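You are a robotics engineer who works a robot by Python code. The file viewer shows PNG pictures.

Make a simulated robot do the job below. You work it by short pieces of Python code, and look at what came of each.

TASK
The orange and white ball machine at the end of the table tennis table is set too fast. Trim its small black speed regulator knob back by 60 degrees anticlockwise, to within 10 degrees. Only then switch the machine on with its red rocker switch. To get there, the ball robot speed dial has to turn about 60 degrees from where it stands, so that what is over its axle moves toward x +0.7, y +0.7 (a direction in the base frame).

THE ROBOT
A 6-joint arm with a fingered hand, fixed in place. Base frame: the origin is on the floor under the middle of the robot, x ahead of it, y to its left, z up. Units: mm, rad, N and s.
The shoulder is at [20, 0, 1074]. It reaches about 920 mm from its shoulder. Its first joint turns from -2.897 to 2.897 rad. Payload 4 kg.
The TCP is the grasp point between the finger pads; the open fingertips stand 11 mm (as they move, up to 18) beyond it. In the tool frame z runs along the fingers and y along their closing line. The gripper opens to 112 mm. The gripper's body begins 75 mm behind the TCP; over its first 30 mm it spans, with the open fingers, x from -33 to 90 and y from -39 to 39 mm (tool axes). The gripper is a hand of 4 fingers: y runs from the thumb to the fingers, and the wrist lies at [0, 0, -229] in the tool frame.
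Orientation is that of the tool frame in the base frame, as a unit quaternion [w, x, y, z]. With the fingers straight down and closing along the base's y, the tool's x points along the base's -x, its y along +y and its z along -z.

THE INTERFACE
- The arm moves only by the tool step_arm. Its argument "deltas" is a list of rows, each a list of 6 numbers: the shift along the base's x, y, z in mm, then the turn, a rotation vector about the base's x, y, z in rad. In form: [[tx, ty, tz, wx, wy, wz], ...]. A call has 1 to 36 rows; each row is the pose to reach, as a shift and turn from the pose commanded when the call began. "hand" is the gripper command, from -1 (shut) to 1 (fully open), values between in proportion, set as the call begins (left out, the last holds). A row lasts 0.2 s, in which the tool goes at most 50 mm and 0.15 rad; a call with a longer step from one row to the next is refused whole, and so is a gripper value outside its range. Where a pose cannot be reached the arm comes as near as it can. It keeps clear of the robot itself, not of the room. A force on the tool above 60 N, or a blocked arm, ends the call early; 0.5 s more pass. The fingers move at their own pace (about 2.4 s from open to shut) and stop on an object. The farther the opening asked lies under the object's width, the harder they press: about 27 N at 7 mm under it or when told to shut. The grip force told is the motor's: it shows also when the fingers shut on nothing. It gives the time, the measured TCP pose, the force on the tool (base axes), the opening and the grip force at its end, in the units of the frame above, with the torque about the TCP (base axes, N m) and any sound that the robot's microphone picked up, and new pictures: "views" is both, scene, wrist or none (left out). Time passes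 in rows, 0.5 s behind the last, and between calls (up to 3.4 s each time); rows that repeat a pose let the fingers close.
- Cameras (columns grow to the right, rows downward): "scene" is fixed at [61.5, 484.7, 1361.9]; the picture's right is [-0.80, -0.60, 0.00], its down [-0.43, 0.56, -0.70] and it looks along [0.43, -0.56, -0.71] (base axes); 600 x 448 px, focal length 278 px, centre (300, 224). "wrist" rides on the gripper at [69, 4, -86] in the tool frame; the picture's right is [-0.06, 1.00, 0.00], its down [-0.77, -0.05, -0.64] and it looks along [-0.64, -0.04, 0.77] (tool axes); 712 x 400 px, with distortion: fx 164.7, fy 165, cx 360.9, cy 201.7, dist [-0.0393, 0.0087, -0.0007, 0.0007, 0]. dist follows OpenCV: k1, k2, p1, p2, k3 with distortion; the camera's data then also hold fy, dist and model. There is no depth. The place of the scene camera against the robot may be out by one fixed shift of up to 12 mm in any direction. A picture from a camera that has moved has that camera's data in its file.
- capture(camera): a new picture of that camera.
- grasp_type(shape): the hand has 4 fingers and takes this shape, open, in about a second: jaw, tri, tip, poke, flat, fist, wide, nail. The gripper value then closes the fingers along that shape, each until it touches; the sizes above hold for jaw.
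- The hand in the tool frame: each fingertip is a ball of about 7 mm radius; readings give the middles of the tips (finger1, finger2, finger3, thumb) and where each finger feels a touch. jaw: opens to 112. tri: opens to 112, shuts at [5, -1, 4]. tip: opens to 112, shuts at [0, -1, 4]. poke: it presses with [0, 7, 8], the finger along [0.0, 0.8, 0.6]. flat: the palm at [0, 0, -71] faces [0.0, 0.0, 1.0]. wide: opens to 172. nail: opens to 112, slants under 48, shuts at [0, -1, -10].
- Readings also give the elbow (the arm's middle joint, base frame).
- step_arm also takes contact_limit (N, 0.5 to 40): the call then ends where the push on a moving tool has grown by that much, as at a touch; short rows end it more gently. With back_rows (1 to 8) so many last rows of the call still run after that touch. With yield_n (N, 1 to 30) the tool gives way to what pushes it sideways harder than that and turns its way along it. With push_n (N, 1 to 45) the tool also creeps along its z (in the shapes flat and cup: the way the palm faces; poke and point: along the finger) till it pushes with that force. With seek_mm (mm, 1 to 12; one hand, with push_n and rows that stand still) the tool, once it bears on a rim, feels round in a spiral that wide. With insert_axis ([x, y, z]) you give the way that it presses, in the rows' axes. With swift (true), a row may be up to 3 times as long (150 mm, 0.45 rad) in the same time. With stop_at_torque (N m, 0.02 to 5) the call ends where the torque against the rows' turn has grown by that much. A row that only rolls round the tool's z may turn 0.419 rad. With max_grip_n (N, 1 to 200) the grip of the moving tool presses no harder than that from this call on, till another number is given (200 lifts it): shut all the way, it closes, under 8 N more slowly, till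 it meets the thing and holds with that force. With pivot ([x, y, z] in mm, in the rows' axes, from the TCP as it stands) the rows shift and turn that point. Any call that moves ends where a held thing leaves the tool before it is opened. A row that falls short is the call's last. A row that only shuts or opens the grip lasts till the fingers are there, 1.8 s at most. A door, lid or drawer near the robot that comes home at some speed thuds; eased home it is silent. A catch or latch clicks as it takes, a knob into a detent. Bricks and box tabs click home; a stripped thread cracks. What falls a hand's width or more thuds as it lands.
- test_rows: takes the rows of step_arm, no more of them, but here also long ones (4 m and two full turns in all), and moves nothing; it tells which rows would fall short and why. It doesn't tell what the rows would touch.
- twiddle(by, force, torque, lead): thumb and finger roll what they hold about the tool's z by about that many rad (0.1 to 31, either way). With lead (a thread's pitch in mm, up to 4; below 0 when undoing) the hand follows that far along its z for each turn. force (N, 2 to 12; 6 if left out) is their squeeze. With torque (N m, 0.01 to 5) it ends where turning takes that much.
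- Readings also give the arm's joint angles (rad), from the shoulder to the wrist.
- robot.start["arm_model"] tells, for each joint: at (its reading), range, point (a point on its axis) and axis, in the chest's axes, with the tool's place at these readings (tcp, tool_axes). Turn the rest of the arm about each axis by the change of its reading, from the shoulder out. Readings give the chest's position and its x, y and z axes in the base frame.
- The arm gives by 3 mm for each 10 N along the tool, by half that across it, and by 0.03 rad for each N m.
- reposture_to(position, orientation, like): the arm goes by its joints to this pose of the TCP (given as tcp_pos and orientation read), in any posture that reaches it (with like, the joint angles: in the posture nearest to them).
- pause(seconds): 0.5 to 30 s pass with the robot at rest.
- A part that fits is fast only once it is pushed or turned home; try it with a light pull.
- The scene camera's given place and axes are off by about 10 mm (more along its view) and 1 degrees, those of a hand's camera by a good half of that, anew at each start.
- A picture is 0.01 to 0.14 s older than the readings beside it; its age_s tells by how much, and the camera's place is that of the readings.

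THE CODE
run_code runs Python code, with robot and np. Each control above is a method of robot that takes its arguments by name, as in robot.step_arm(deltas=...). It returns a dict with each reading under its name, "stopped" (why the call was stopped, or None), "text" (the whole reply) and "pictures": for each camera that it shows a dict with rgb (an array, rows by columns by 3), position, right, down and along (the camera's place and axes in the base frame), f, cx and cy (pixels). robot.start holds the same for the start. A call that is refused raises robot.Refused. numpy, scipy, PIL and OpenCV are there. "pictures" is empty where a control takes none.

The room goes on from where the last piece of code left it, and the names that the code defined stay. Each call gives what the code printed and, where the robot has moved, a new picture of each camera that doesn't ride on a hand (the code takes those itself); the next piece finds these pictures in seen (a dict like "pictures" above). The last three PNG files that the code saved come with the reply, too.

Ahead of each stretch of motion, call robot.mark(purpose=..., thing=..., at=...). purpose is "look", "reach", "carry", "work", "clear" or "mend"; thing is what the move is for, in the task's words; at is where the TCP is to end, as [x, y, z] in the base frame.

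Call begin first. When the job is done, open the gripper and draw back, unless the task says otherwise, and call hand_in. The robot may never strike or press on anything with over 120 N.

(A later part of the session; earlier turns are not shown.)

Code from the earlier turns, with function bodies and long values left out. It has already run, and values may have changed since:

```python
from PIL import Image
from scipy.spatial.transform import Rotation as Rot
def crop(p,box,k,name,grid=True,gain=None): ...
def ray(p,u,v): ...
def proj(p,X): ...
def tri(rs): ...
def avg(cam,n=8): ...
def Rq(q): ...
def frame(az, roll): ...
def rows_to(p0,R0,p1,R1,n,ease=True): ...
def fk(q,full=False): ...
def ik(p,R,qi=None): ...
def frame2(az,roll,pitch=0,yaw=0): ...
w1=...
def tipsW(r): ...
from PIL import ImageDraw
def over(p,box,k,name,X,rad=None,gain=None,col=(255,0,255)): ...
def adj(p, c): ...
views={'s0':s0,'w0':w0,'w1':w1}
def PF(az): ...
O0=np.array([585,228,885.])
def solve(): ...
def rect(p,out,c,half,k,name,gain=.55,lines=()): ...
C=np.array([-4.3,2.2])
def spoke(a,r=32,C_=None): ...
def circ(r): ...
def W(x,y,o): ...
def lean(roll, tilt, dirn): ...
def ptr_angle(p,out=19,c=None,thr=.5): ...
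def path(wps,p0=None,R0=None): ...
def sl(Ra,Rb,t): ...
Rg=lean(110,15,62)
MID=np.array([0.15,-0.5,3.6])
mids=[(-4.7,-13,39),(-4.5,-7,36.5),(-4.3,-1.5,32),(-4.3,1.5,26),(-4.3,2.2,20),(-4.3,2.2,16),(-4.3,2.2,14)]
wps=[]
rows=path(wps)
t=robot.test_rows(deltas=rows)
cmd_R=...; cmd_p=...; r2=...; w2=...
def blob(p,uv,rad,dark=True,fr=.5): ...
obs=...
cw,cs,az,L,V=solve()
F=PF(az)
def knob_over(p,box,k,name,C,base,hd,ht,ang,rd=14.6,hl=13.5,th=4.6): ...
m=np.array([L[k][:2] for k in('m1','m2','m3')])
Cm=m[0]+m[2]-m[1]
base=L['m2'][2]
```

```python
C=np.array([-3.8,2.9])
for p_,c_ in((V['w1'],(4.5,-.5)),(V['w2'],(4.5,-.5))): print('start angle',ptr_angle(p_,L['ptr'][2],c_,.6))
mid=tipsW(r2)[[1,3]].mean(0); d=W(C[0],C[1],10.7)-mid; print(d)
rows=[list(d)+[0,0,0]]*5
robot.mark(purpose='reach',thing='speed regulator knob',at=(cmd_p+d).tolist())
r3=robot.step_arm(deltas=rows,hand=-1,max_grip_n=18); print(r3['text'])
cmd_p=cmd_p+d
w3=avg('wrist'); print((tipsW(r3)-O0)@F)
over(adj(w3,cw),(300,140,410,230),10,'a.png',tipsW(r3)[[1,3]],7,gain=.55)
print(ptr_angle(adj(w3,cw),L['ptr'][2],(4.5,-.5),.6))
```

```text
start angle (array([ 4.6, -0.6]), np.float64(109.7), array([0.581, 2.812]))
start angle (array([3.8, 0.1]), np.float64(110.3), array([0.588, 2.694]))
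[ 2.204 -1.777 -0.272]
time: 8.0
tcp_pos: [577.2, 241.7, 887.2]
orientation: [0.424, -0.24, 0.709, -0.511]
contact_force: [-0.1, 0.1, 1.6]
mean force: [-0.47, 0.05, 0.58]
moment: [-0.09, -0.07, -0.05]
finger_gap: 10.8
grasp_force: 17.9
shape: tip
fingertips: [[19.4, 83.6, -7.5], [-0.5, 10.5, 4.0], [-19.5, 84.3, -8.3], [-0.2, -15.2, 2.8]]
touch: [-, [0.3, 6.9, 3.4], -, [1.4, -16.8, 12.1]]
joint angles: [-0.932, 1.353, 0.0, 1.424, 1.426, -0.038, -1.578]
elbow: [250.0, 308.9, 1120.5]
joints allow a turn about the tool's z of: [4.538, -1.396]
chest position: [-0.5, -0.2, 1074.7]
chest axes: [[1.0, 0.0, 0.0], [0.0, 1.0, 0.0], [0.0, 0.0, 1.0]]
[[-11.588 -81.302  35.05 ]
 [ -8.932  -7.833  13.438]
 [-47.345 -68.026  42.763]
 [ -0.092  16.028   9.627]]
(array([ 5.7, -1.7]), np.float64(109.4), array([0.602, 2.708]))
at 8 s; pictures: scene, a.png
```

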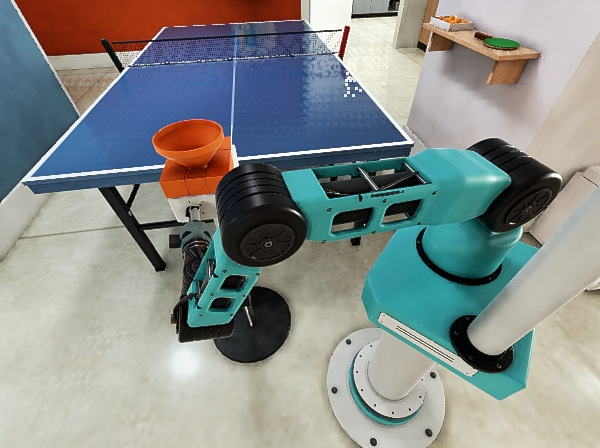

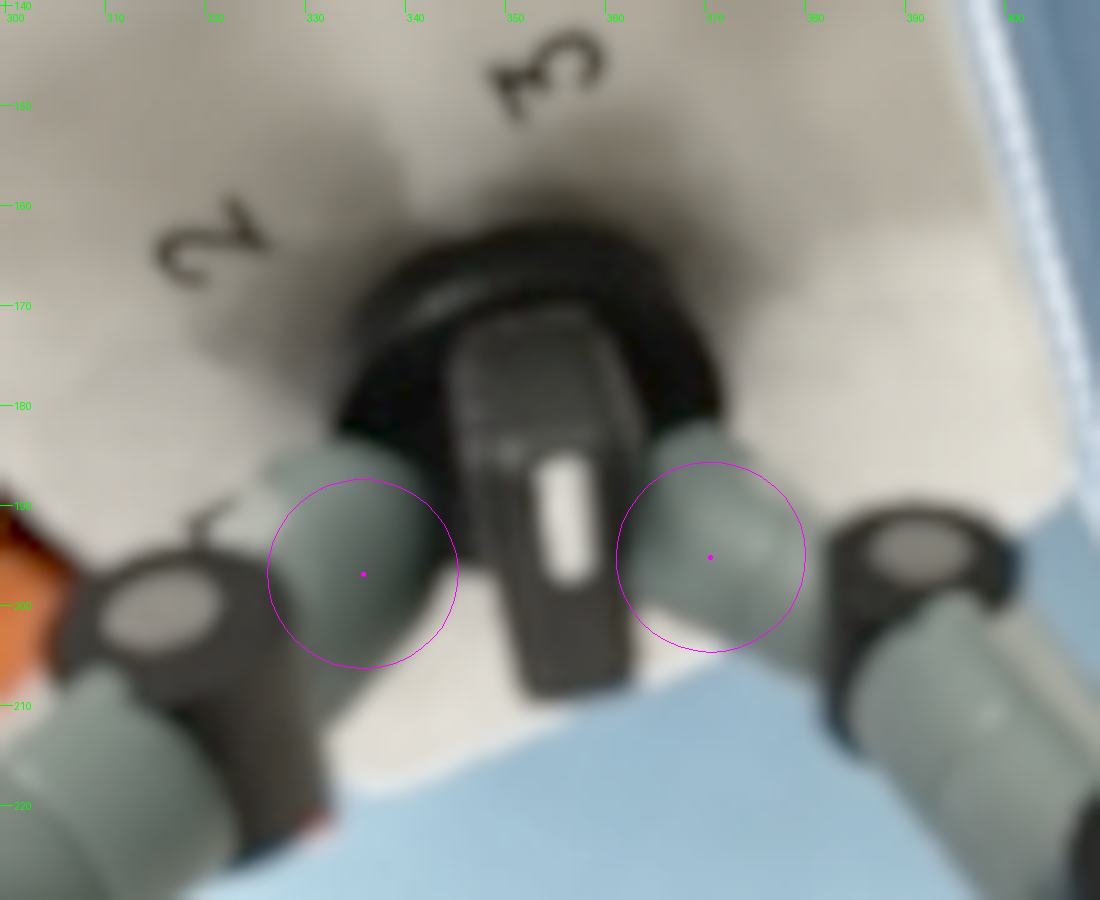

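```python
nout=F[:,2]; piv=W(C[0],C[1],12)-np.array(r3['tcp_pos']); print(piv)
n=10; ts=[0.5*t+0.5*(3*t*t-2*t**3) for t in np.arange(1,n+1)/n]
TURN=np.radians(60)
wps=[]
for t in ts:
    Rr=Rot.from_rotvec(nout*TURN*t); wps.append((cmd_p+piv-Rr.apply(piv),Rr*cmd_R))
rows=path(wps); t=robot.test_rows(deltas=rows); print(t['text'])
if 'every row is in reach' in t['text']:
    robot.mark(purpose='work',thing='speed regulator knob',at=wps[-1][0].tolist())
    r4=robot.step_arm(deltas=rows,stop_at_torque=0.7); print(r4['text'])
    if not r4['stopped']: cmd_p,cmd_R=wps[-1]
    w4=avg('wrist'); print((tipsW(r4)-O0)@F)
    print('hand turned',np.degrees((Rq(r4['orientation'])*Rq(r3['orientation']).inv()).as_rotvec())@F)
    Image.fromarray(w4['rgb']).resize((1424,800),Image.BICUBIC).save('w1.png')
    over(adj(w4,cw),(300,140,410,230),10,'a.png',tipsW(r4)[[1,3]],7,gain=.55)
    rect(adj(w4,cw),L['ptr'][2],C,32,14,'b.png',lines=[spoke(50),circ(14.6)])
    print(ptr_angle(adj(w4,cw),L['ptr'][2],C+9*np.array([np.sin(.873),np.cos(.873)]),.6))
```

```text
[ 2.006 -2.525  0.7  ]
every row is in reach
fingertips at the last pose, as now bent (base frame): [[514.0, 207.0, 839.0], [573.0, 234.0, 878.0], [530.0, 232.0, 815.0], [588.0, 243.0, 897.0]]
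time: 10.3
tcp_pos: [576.5, 242.0, 889.2]
orientation: [-0.034, 0.54, -0.579, 0.61]
contact_force: [4.7, 3.8, 3.1]
moment: [-0.13, -0.17, 0.2]
finger_gap: 10.9
grasp_force: 18.3
shape: tip
fingertips: [[19.9, 67.9, 2.0], [-0.1, 8.8, 3.9], [-19.0, 65.7, 3.2], [-0.5, -15.6, 3.7]]
touch: [-, [-0.1, 5.6, 3.3], -, [1.2, -18.0, 11.8]]
joint angles: [-0.92, 1.367, 0.0, 1.157, 1.422, 0.237, -2.85]
elbow: [255.4, 308.9, 1116.7]
joints allow a turn about the tool's z of: [5.76, 0.0]
chest position: [-0.4, -0.1, 1074.7]
chest axes: [[1.0, 0.0, -0.0001], [0.0, 1.0, -0.0001], [0.0001, 0.0001, 1.0]]
[[ 55.037 -34.433  22.72 ]
 [  1.631  -3.389  13.751]
 [ 23.856 -57.196  28.11 ]
 [-14.392  14.543   9.597]]
hand turned [ 0.576  0.316 60.074]
(array([1.4, 8.7]), np.float64(49.9), array([0.675, 2.884]))
at 10 s; pictures: scene, w1.png, a.png, b.png
```

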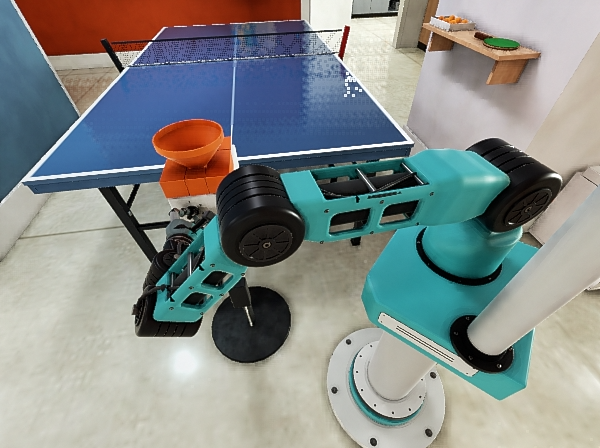

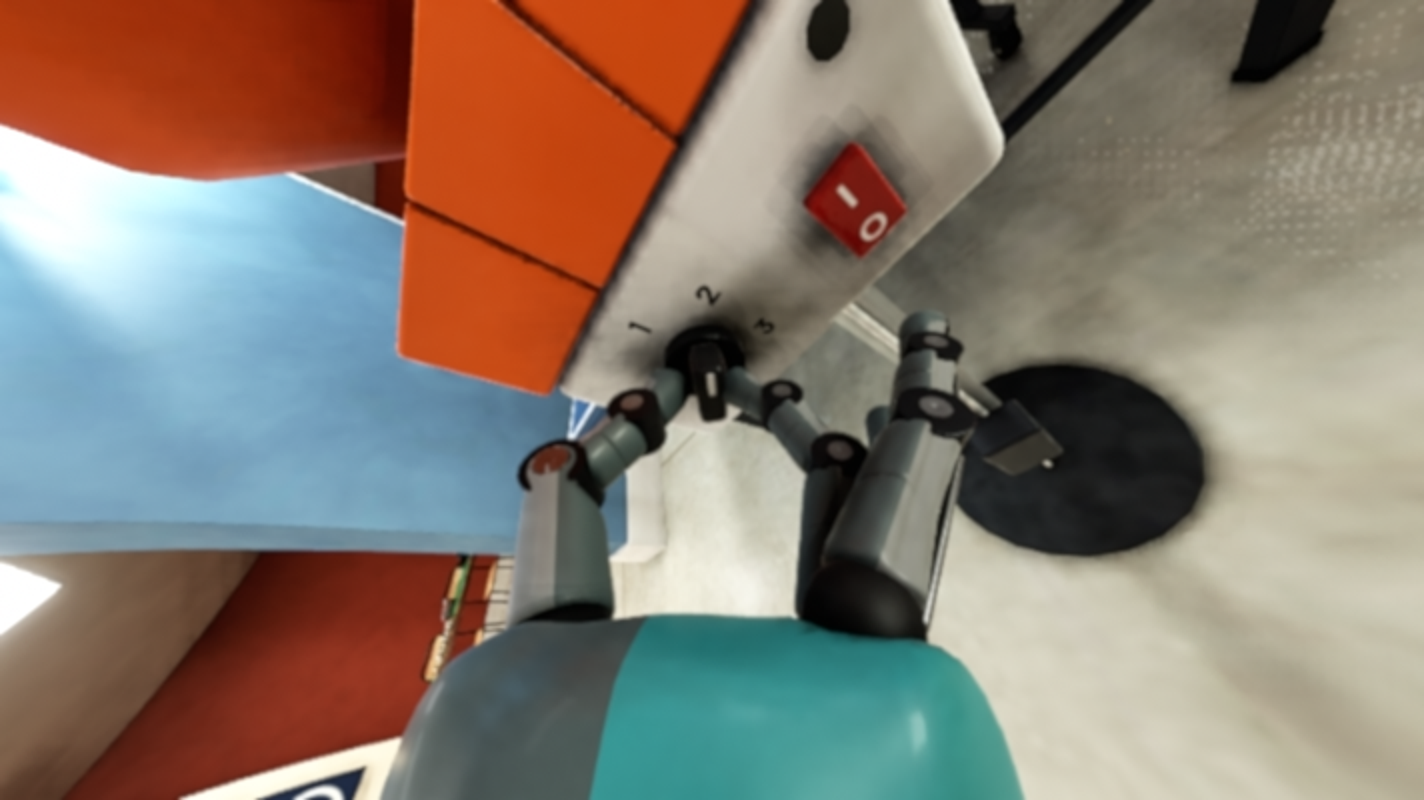

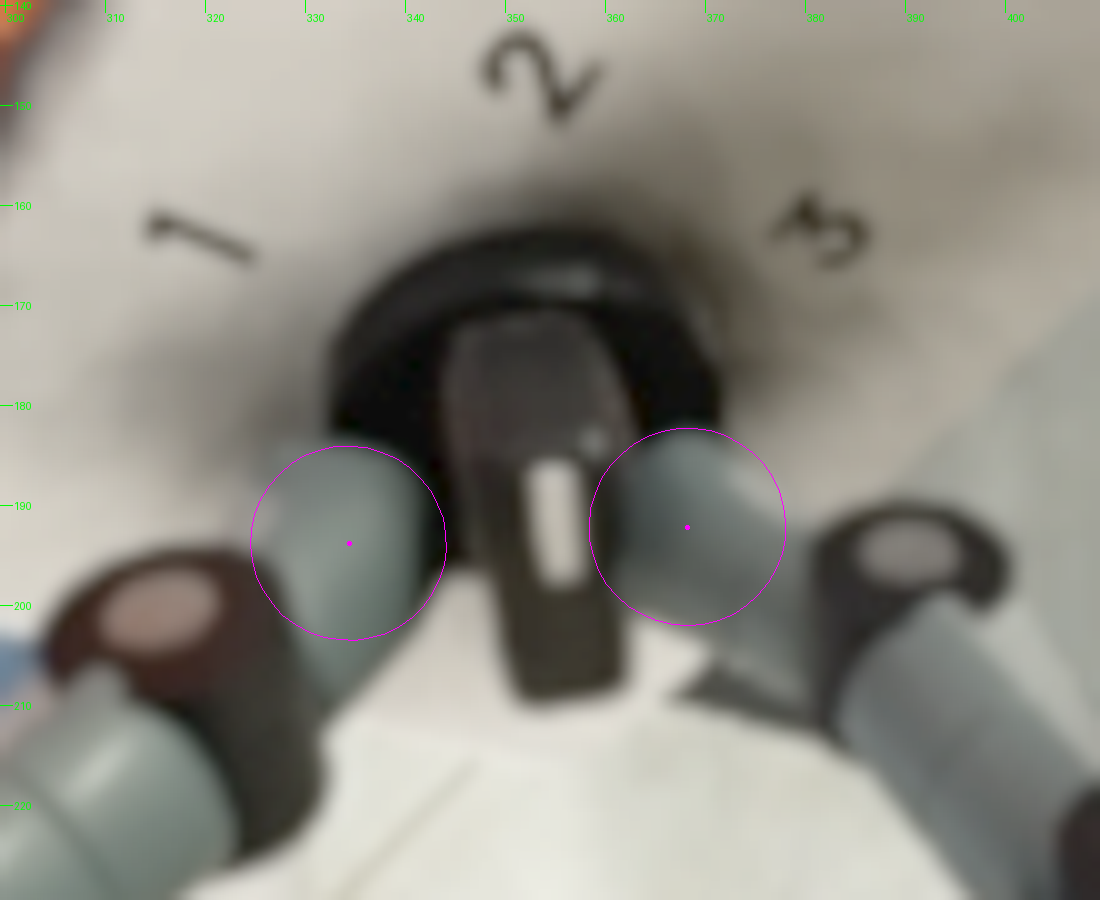

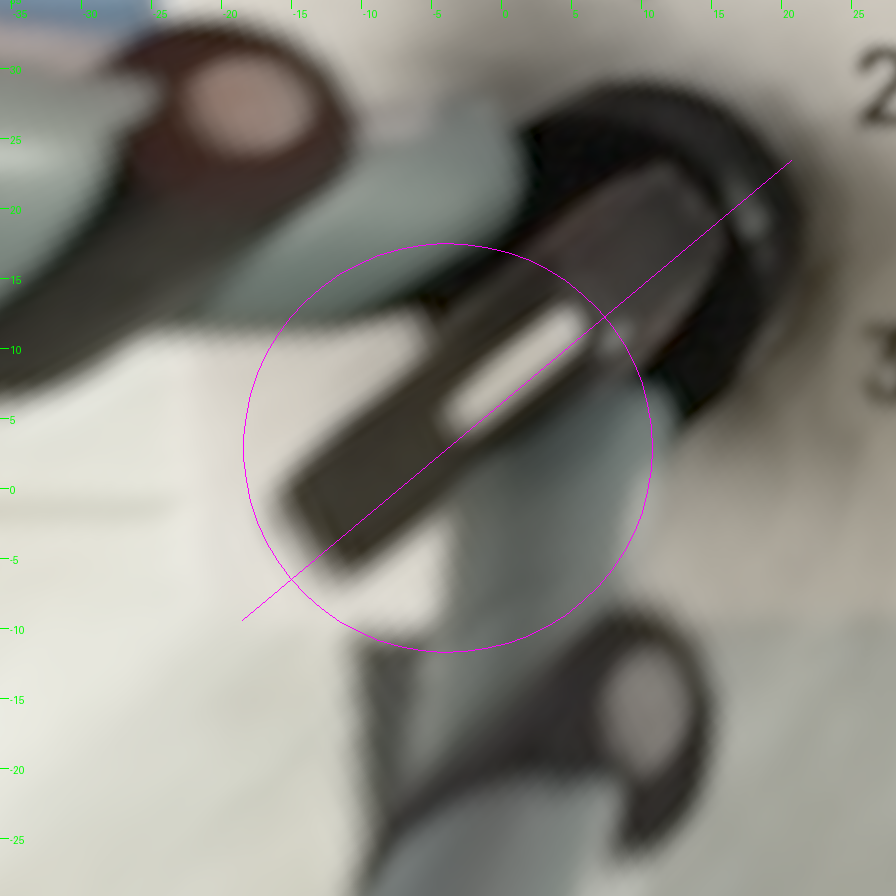

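```python
Rs=lean(80,16,12)
qq,c=ik(W(66,8,3)-Rs.apply(MID),Rs,np.array(r4['joint angles'])); print(qq,c)
m0=(cmd_p+cmd_R.apply(MID)-O0)@F; print(m0)
wps=[(cmd_p,cmd_R)]*3
way=[((0,0,5),0),((0,0,14),0),((2,0,24),.05),((12,1,32),.25),((30,2.5,36),.5),((50,4,36),.75),((64,5,34),.93),((69.5,5.5,32),1)]
for dlt,t in way:
    R=sl(cmd_R,Rs,t); wps.append((W(*(m0+dlt))-R.apply(MID),R))
rows=path(wps); t=robot.test_rows(deltas=rows); print(t['text'])
if 'every row is in reach' in t['text']:
    robot.mark(purpose='clear',thing='speed regulator knob',at=wps[-1][0].tolist())
    r5=robot.step_arm(deltas=rows,hand=-0.45); print(r5['text'])
    if not r5['stopped']: cmd_p,cmd_R=wps[-1]
    w5=avg('wrist'); print((tipsW(r5)-O0)@F)
    Image.fromarray(w5['rgb']).resize((1424,800),Image.BICUBIC).save('w1.png')
    rect(adj(w5,cw),L['ptr'][2],C,32,14,'b.png',lines=[spoke(50),circ(14.6)])
```

```text
[-0.918  1.202  0.     1.673  1.324  0.14  -1.976] 8.753311217814399e-20
[-3.466  1.508 11.202]
every row is in reach
fingertips at the last pose, as now bent (base frame): [[474.0, 202.0, 830.0], [505.0, 212.0, 883.0], [499.0, 230.0, 826.0], [512.0, 211.0, 907.0]]
time: 14.3
tcp_pos: [506.1, 214.0, 893.2]
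orientation: [0.201, -0.385, 0.697, -0.571]
contact_force: [-0.3, 0.5, 0.2]
moment: [-0.03, 0.0, -0.01]
finger_gap: 30.1
grasp_force: 0.1
shape: tip
fingertips: [[20.1, 84.5, -9.3], [-0.2, 22.0, 4.2], [-19.2, 86.3, -10.3], [0.0, -23.6, 2.9]]
joint angles: [-1.004, 1.213, 0.0, 1.662, 1.349, 0.22, -1.96]
elbow: [221.2, 319.2, 1174.6]
joints allow a turn about the tool's z of: [4.887, -1.047]
chest position: [-0.5, -0.2, 1074.7]
chest axes: [[1.0, 0.0, 0.0], [0.0, 1.0, 0.0], [0.0, 0.0, 1.0]]
[[101.218 -66.408  74.209]
 [ 69.248 -13.862  47.426]
 [ 63.007 -74.116  79.616]
 [ 61.288  29.851  37.086]]
at 14 s; pictures: scene, w1.png, b.png
```

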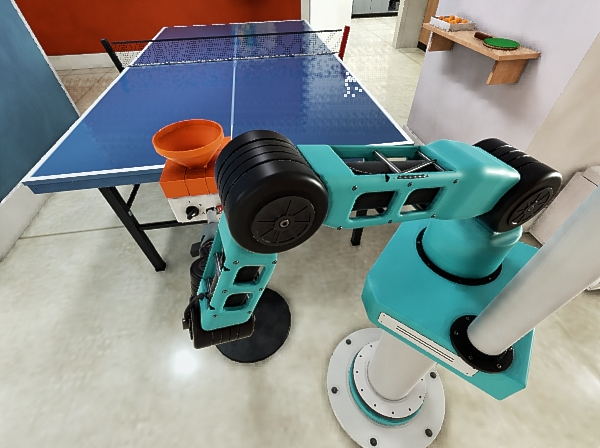

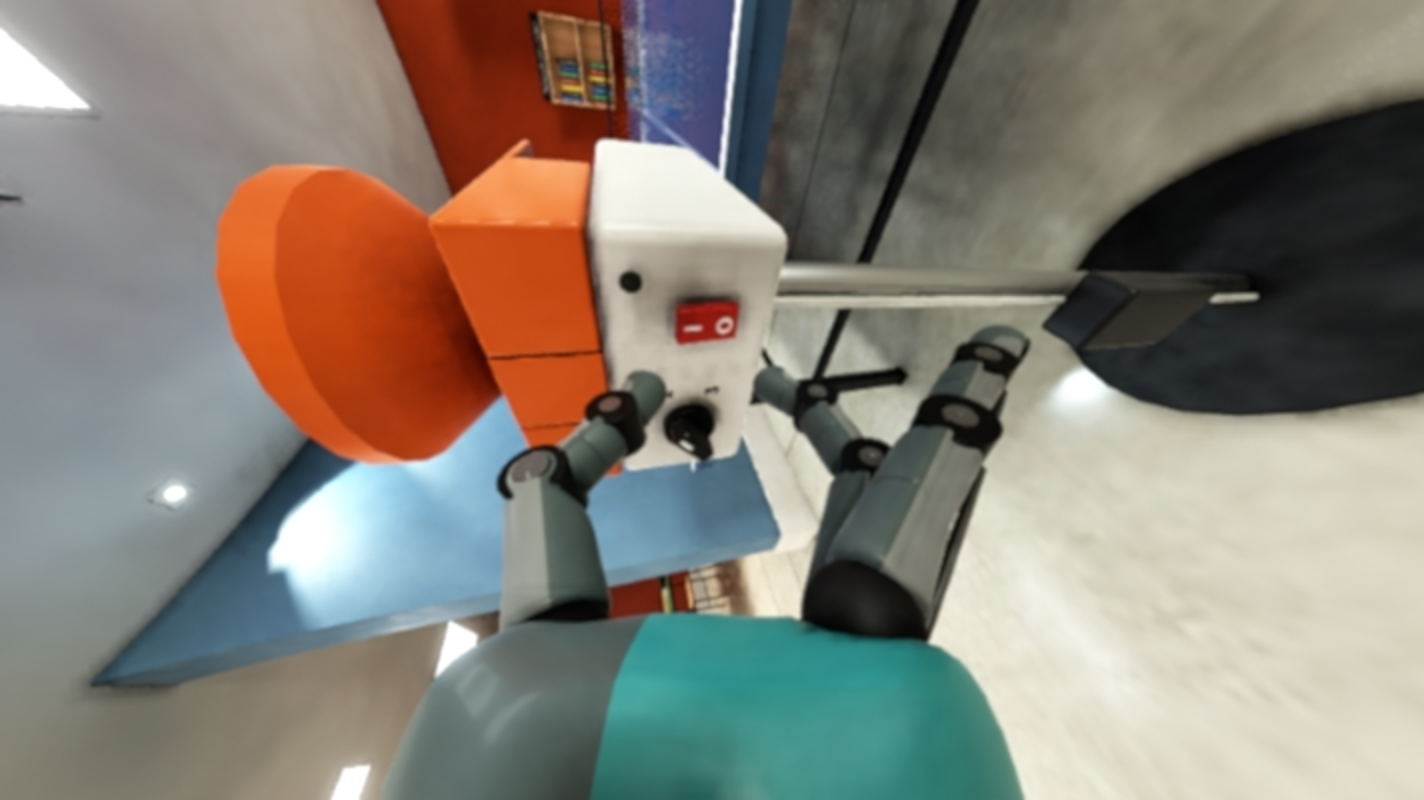

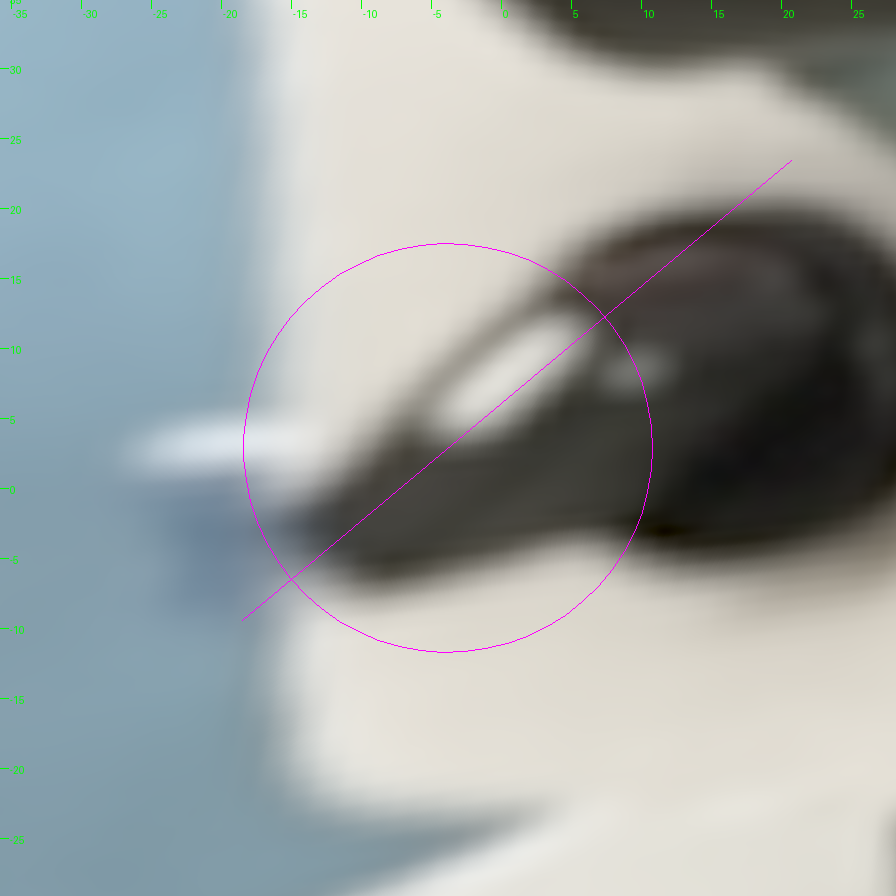

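```python
print(ptr_angle(adj(w5,cw),L['ptr'][2],(.5,8),.65))
robot.mark(purpose='reach',thing='red rocker switch',at=W(66,8,3).tolist())
r6=robot.grasp_type(shape='poke'); print(r6['text'])
w6=avg('wrist'); print((tipsW(r6)-O0)@F)
Image.fromarray(w6['rgb']).resize((1424,800),Image.BICUBIC).save('w1.png')
over(adj(w6,cw),(290,120,450,270),7,'a.png',tipsW(r6),7,gain=.7)
print(proj(adj(w6,cw),np.array([W(*L[k]) for k in('I','O','lamp')])))
print(blob(w5,(346.5,164),6,False),blob(w5,(362,162.5),6.5,False),blob(w5,(315,141),8))
```

```text
(array([0.2, 8. ]), np.float64(52.3), array([0.739, 2.247]))
time: 15.9
tcp_pos: [506.2, 214.1, 893.2]
orientation: [0.2, -0.386, 0.696, -0.572]
contact_force: [-0.3, -0.2, -0.4]
moment: [-0.02, -0.01, -0.01]
finger_gap: 0.2
grasp_force: 0.0
shape: poke
fingertips: [[18.9, 8.0, -26.9], [0.4, 7.4, -25.8], [-19.1, 8.0, -26.6], [0.0, 1.1, 4.7]]
joint angles: [-1.004, 1.213, 0.0, 1.658, 1.349, 0.222, -1.963]
elbow: [222.9, 318.6, 1176.3]
chest position: [-0.5, -0.2, 1074.7]
chest axes: [[1.0, 0.0, 0.0], [0.0, 1.0, 0.0], [0.0, 0.0, 1.0]]
[[87.084 10.839 71.843]
 [68.758  8.099 72.517]
 [49.777  4.562 75.423]
 [65.509  5.904 41.618]]
[[345.291 162.467]
 [361.304 160.687]
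 [313.714 138.253]]
(np.float64(346.2), np.float64(163.8)) (np.float64(362.0), np.float64(162.31)) (np.float64(315.14), np.float64(140.53))
at 16 s; pictures: scene, w1.png, a.png
```

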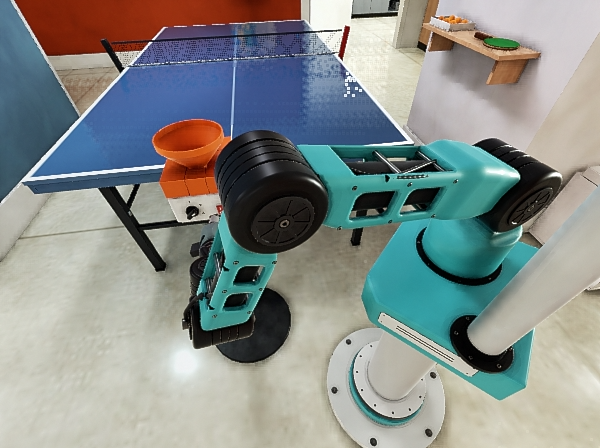

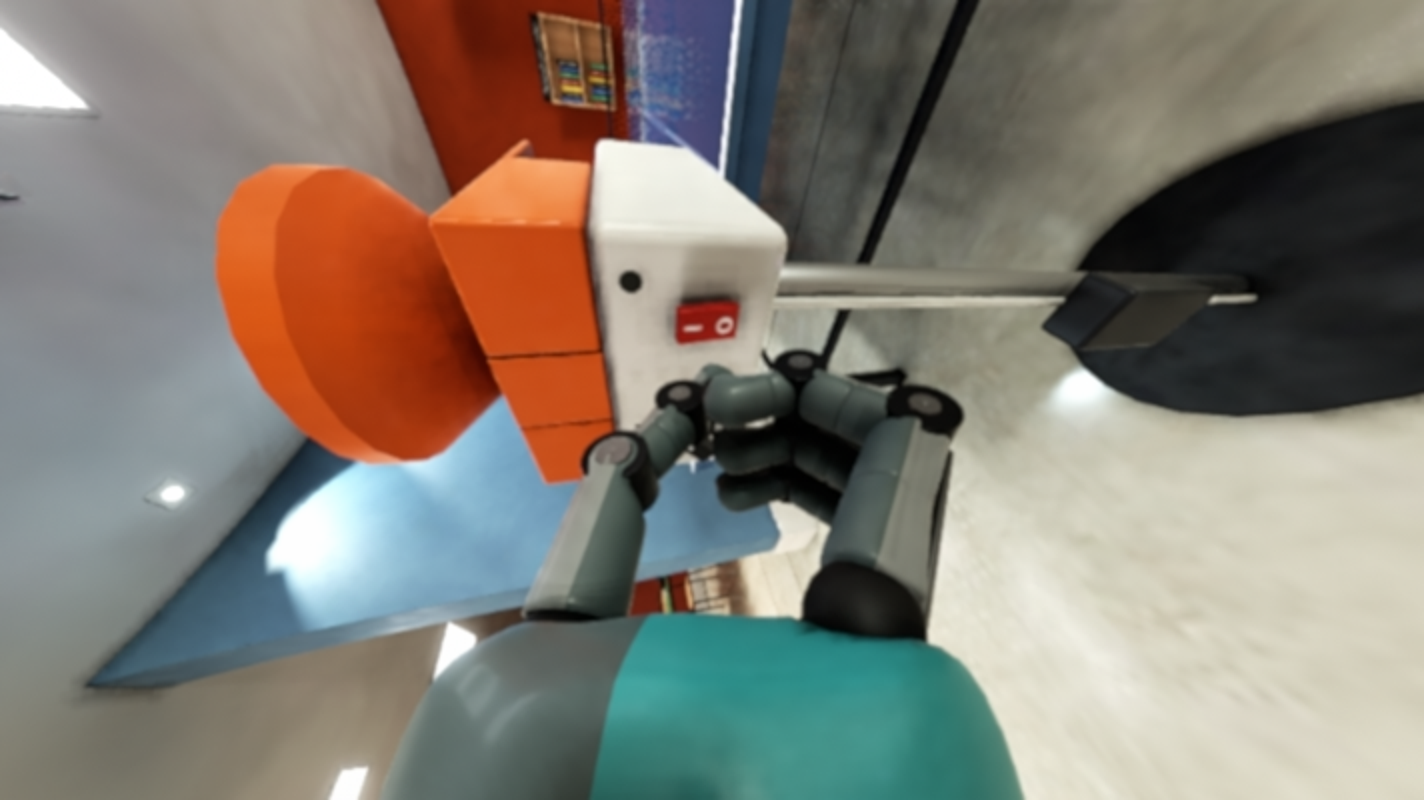

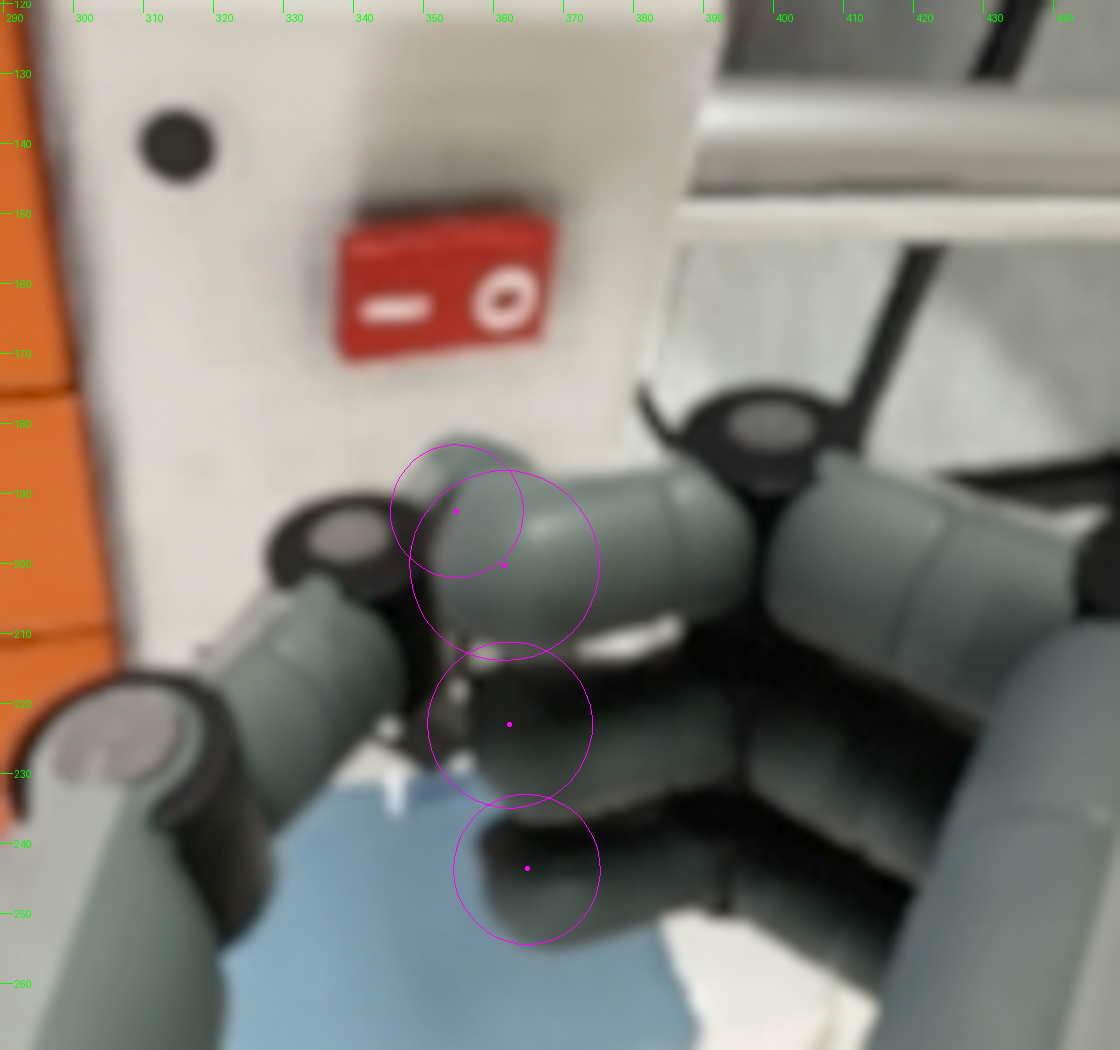

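```python
views['w4']=w4; views['w5']=w5
obs+=[('w5','I',(346.2,163.8),.4),('w5','O',(362,162.3),.4),('w5','lamp',(315.14,140.53),.4)]
for k,uv,rad,dk in(('I',(423.5,97.5),10,False),('O',(436.5,113.5),11,False),('m1',(319.5,163),8,True),('m2',(353.5,147),8,True),('m3',(381.5,162.5),6.5,True),('ptr',(355,192),9,False)):
    b=blob(w4,uv,rad,dk); print(k,b)
    if k!='ptr': obs.append(('w4',k,b,.6))
cw,cs,az2,L,V=solve()
F=PF(az2); nout=F[:,2]; AZ=np.degrees(az2)
TH=np.array(r6['fingertips'][3]); 
err=np.array(r6['tcp_pos'])-cmd_p; print('err',err@F, 'thumb',(tipsW(r6)[3]-O0)@F)
Rp=lean(82,12,25)
sx,sy,so=L['I'][0],L['I'][1]+1.0,L['I'][2]
print(ik(W(sx,sy,so)-Rp.apply(TH),Rp,np.array(r6['joint angles'])))
t0=(cmd_p+cmd_R.apply(TH)-O0)@F
wps=[]
for i,o in enumerate((34,28,22,17,13,10.5,8.5,6.5,4.5,2.5,0.5)):
    t=min(1,(i+1)/4); R=sl(cmd_R,Rp,t)
    wps.append((W(t0[0]+(sx-t0[0])*t,t0[1]+(sy-t0[1])*t,so+o)-R.apply(TH),R))
for o in(8,22,38): wps.append((W(sx,sy,so+o)-Rp.apply(TH),Rp))
rows=path(wps); t=robot.test_rows(deltas=rows); print(t['text']); print(np.array(rows))
```

```text
I (np.float64(423.08), np.float64(97.53))
O (np.float64(437.34), np.float64(113.57))
m1 (np.float64(319.78), np.float64(163.58))
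m2 (np.float64(354.26), np.float64(148.1))
m3 (np.float64(381.56), np.float64(162.04))
ptr (np.float64(355.18), np.float64(191.28))
cost 58.599826112400365 202 cw [ 7.727 -0.799 -4.189 -0.008 -0.021 -0.021] cs [ 3.965  1.957  5.914 -0.002 -0.     0.016] az 44.72050836384468 0.5098886808250253
I [64.2  3.8  1.5] [0.4 0.4 0.9] [538.4 183.9 888.8]
O [ 64.1 -11.7  -0.5] [0.4 0.4 0.8] [539.8 182.5 873.3]
lamp [82.7 29.  -4.9] [0.5 0.4 0.9] [529.7 166.3 914. ]
m1 [-4.8 27.8 -5.9] [0.5 0.4 0.7] [592.6 227.2 912.8]
m2 [17.5 14.5 -5.9] [0.4 0.4 0.7] [576.7 211.5 899.5]
m3 [ 18.1 -11.3  -6. ] [0.5 0.4 0.7] [576.3 211.  873.7]
orangeBL [-53.4  45.8  -6.9] [1.8 0.8 1.1] [627.8 260.7 930.8]
orangeBR [103.9  45.9  -7. ] [0.6 0.7 0.9] [516.1 149.9 930.9]
orangeTR [104.   93.5  -6.9] [0.7 0.9 1.1] [515.9 149.9 978.5]
ptr [ 3.2 -2.3 18.2] [1.1 0.5 1.2] [569.9 238.7 882.7]
rBL [ 55.7 -18.3  -3.2] [0.5 0.5 1.6] [547.7 186.5 866.7]
rBR [ 73.5 -18.4  -3.2] [0.5 0.5 1.6] [535.  174.  866.6]
rTL [55.4 10.8  0.5] [0.5 0.6 1.4] [545.3 189.4 895.8]
rTR [73.3 10.8  0.5] [0.5 0.6 1.4] [532.6 176.8 895.8]
seam1b [47.4 45.7 -7.3] [0.6 0.6 1. ] [556.4 189.4 930.7]
seam1t [47.5 93.5 -6.7] [0.6 0.8 1. ] [556.  189.9 978.5]
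seam2b [ 1.  45.8 -7.1] [0.8 0.7 1. ] [589.3 222.3 930.8]
seam2t [ 0.9 93.2 -6.9] [0.8 0.9 1. ] [589.2 222.4 978.2]
err [-0.62   0.721 -0.939] thumb [65.694  5.904 41.325]
(array([-0.929,  1.261,  0.   ,  1.653,  1.399,  0.099, -1.916]), np.float64(2.731870753020826e-18))
every row is in reach
fingertips at the last pose, as now bent (base frame): [[475.0, 216.0, 891.0], [487.0, 230.0, 889.0], [498.0, 246.0, 886.0], [512.0, 211.0, 889.0]]
[[  5.099  -4.448  -0.191  -0.007  -0.021   0.004]
 [  9.641  -8.333  -0.382  -0.014  -0.043   0.009]
 [ 14.185 -12.219  -0.576  -0.021  -0.064   0.013]
 [ 18.028 -15.395  -0.77   -0.029  -0.086   0.017]
 [ 20.842 -18.237  -0.77   -0.029  -0.086   0.017]
 [ 22.602 -20.014  -0.77   -0.029  -0.086   0.017]
 [ 24.009 -21.435  -0.77   -0.029  -0.086   0.017]
 [ 25.416 -22.856  -0.77   -0.029  -0.086   0.017]
 [ 26.824 -24.277  -0.77   -0.029  -0.086   0.017]
 [ 28.231 -25.698  -0.77   -0.029  -0.086   0.017]
 [ 29.638 -27.119  -0.77   -0.029  -0.086   0.017]
 [ 24.361 -21.79   -0.77   -0.029  -0.086   0.017]
 [ 14.51  -11.843  -0.77   -0.029  -0.086   0.017]
 [  3.251  -0.474  -0.77   -0.029  -0.086   0.017]]
at 16 s; pictures: scene
```

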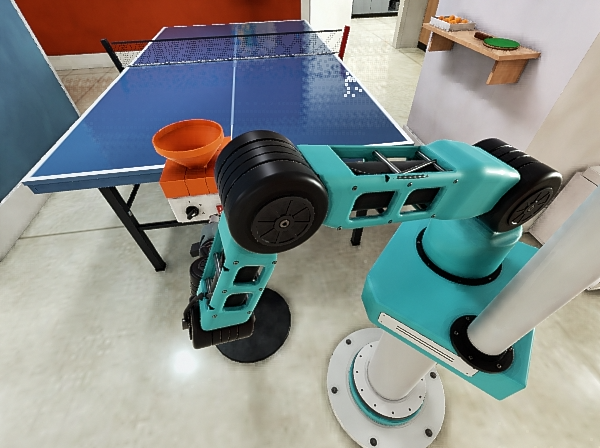

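```python
robot.mark(purpose='work',thing='red rocker switch',at=wps[10][0].tolist())
r7=robot.step_arm(deltas=rows,contact_limit=10,back_rows=3); print(r7['text'])
w7=avg('wrist'); print((tipsW(r7)-O0)@F)
Image.fromarray(w7['rgb']).resize((1424,800),Image.BICUBIC).save('w1.png')
crop(w7,(290,120,400,200),9,'a.png'); crop(w6,(290,120,400,200),9,'b.png')
```

```text
time: 20.1
tcp_pos: [508.9, 213.6, 892.5]
orientation: [0.229, -0.368, 0.678, -0.594]
contact_force: [0.6, -1.1, 0.0]
moment: [0.02, 0.01, -0.01]
finger_gap: 0.2
grasp_force: 0.1
shape: poke
fingertips: [[18.6, 8.5, -27.8], [0.5, 8.7, -28.3], [-18.5, 8.8, -28.6], [-0.1, 0.1, 3.5]]
joint angles: [-1.009, 1.264, 0.0, 1.639, 1.415, 0.18, -1.913]
elbow: [224.4, 321.6, 1155.9]
joints allow a turn about the tool's z of: [4.887, -1.047]
chest position: [-0.5, -0.2, 1074.7]
chest axes: [[1.0, 0.0, 0.0], [0.0, 1.0, 0.0], [0.0, 0.0, 1.0]]
[[86.082  6.854 70.   ]
 [68.306  4.463 72.484]
 [49.611  2.017 74.853]
 [63.83   6.726 39.92 ]]
at 20 s; pictures: scene, w1.png, a.png, b.png
```

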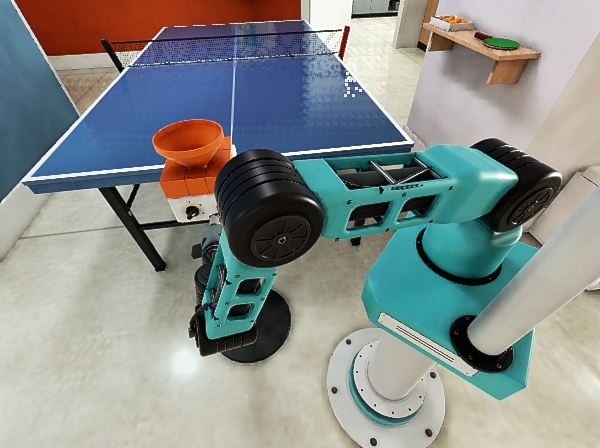

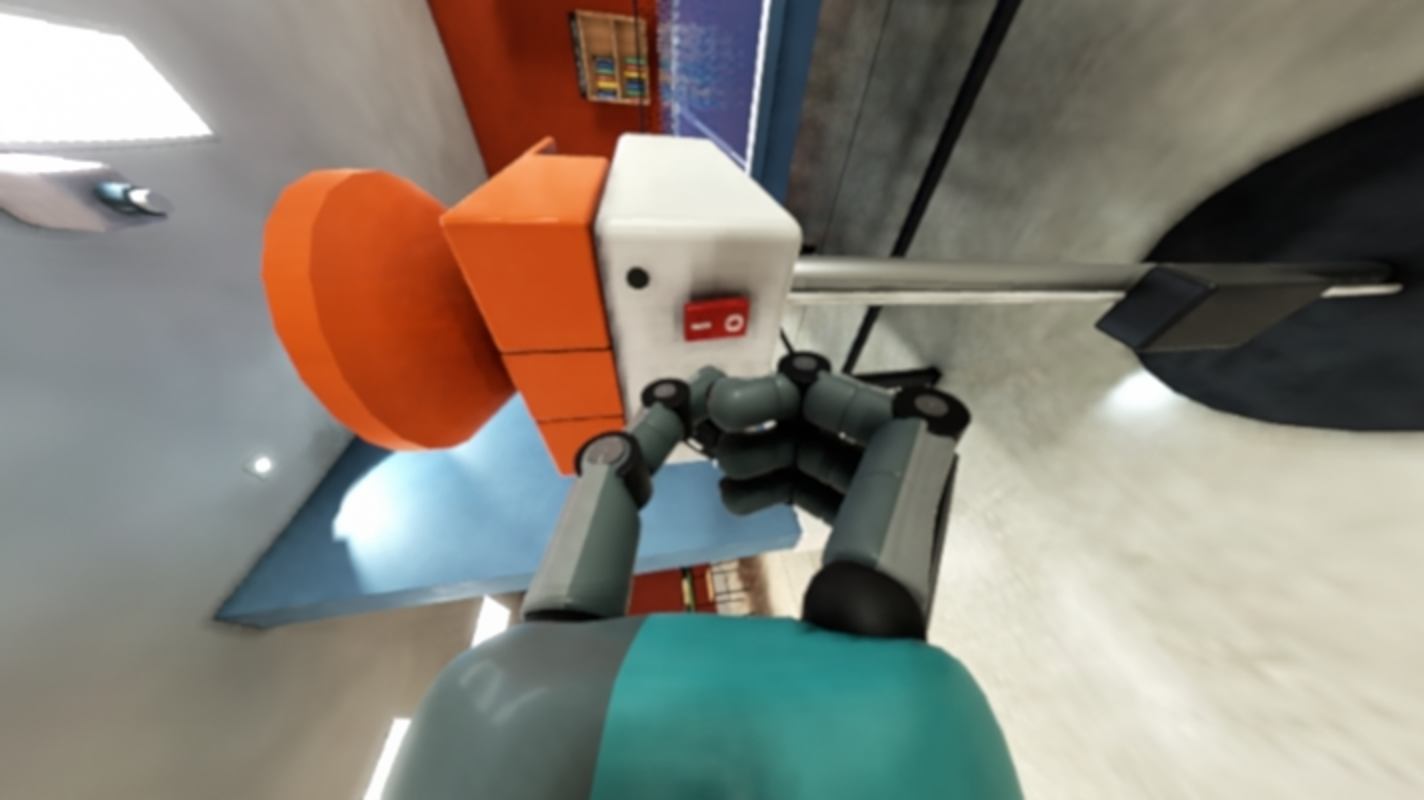

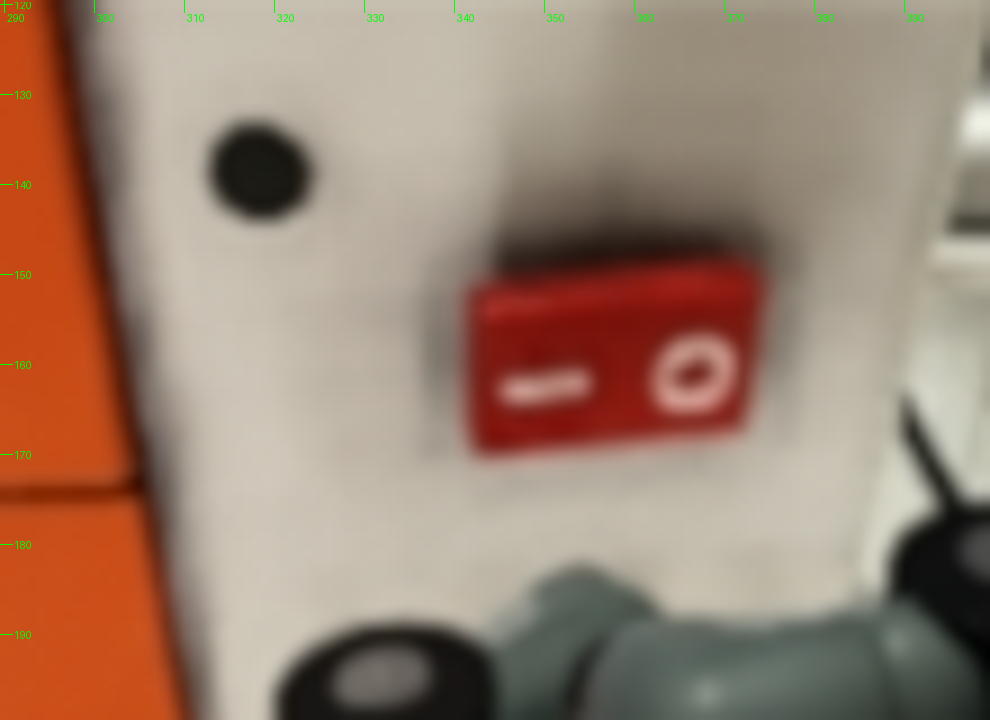

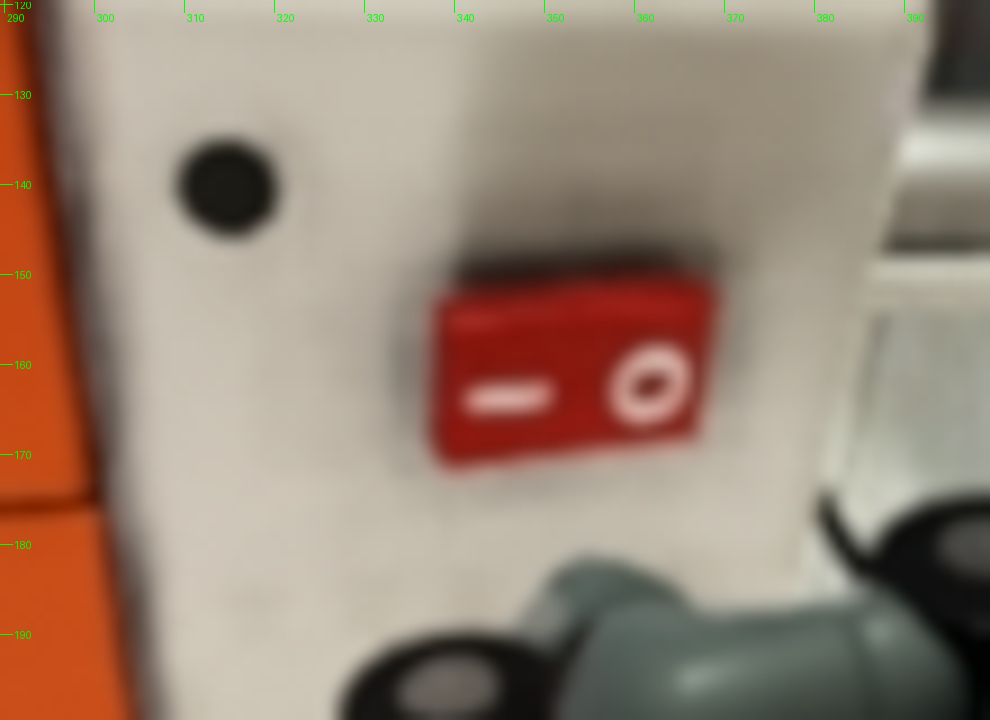

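```python
cmd_p,cmd_R=wps[-1]
wps=[(W(sx,sy,so+o)-Rp.apply(TH),Rp) for o in (33,28,23,18,13,9,6,3.5,1,-1,-3,-5,-7,-7)]
rows=path(wps)
robot.mark(purpose='mend',thing='red rocker switch',at=wps[-3][0].tolist())
r8=robot.step_arm(deltas=rows,contact_limit=11); print(r8['text'])
w8=avg('wrist',4); print((tipsW(r8)-O0)@F, (np.array(r8['tcp_pos'])+Rq(r8['orientation']).apply(TH)-O0)@F, np.array(r8['contact_force'])@F)
Image.fromarray(w8['rgb']).resize((1424,800),Image.BICUBIC).save('w1.png')
crop(w8,(290,140,410,240),9,'a.png')
```

```text
time: 23.1
tcp_pos: [532.2, 190.5, 892.1]
orientation: [0.228, -0.369, 0.679, -0.593]
contact_force: [-6.3, 4.4, -0.4]
moment: [0.05, 0.04, -0.04]
finger_gap: 0.2
grasp_force: 0.1
shape: poke
fingertips: [[18.6, 8.5, -27.8], [0.5, 8.7, -28.3], [-18.5, 8.8, -28.6], [-0.3, 1.8, 2.3]]
touch: [-, -, -, [4.8, 5.2, 10.5]]
joint angles: [-0.937, 1.26, 0.0, 1.649, 1.398, 0.113, -1.916]
elbow: [248.0, 306.7, 1159.1]
joints allow a turn about the tool's z of: [4.887, -1.047]
chest position: [-0.6, -0.1, 1074.7]
chest axes: [[1.0, 0.0, 0.0001], [0.0, 1.0, -0.0001], [-0.0001, 0.0001, 1.0]]
stopped in row 12: the force on the tool changed by as much as was asked; the commanded pose now lies on the row's line, as far along as the tool got
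[[85.779  6.587 37.195]
 [68.006  4.174 39.687]
 [49.315  1.705 42.062]
 [63.681  4.866  8.615]] [63.676  5.121  6.11 ] [ 1.38  -0.4    7.559]
at 23 s; pictures: scene, w1.png, a.png
```

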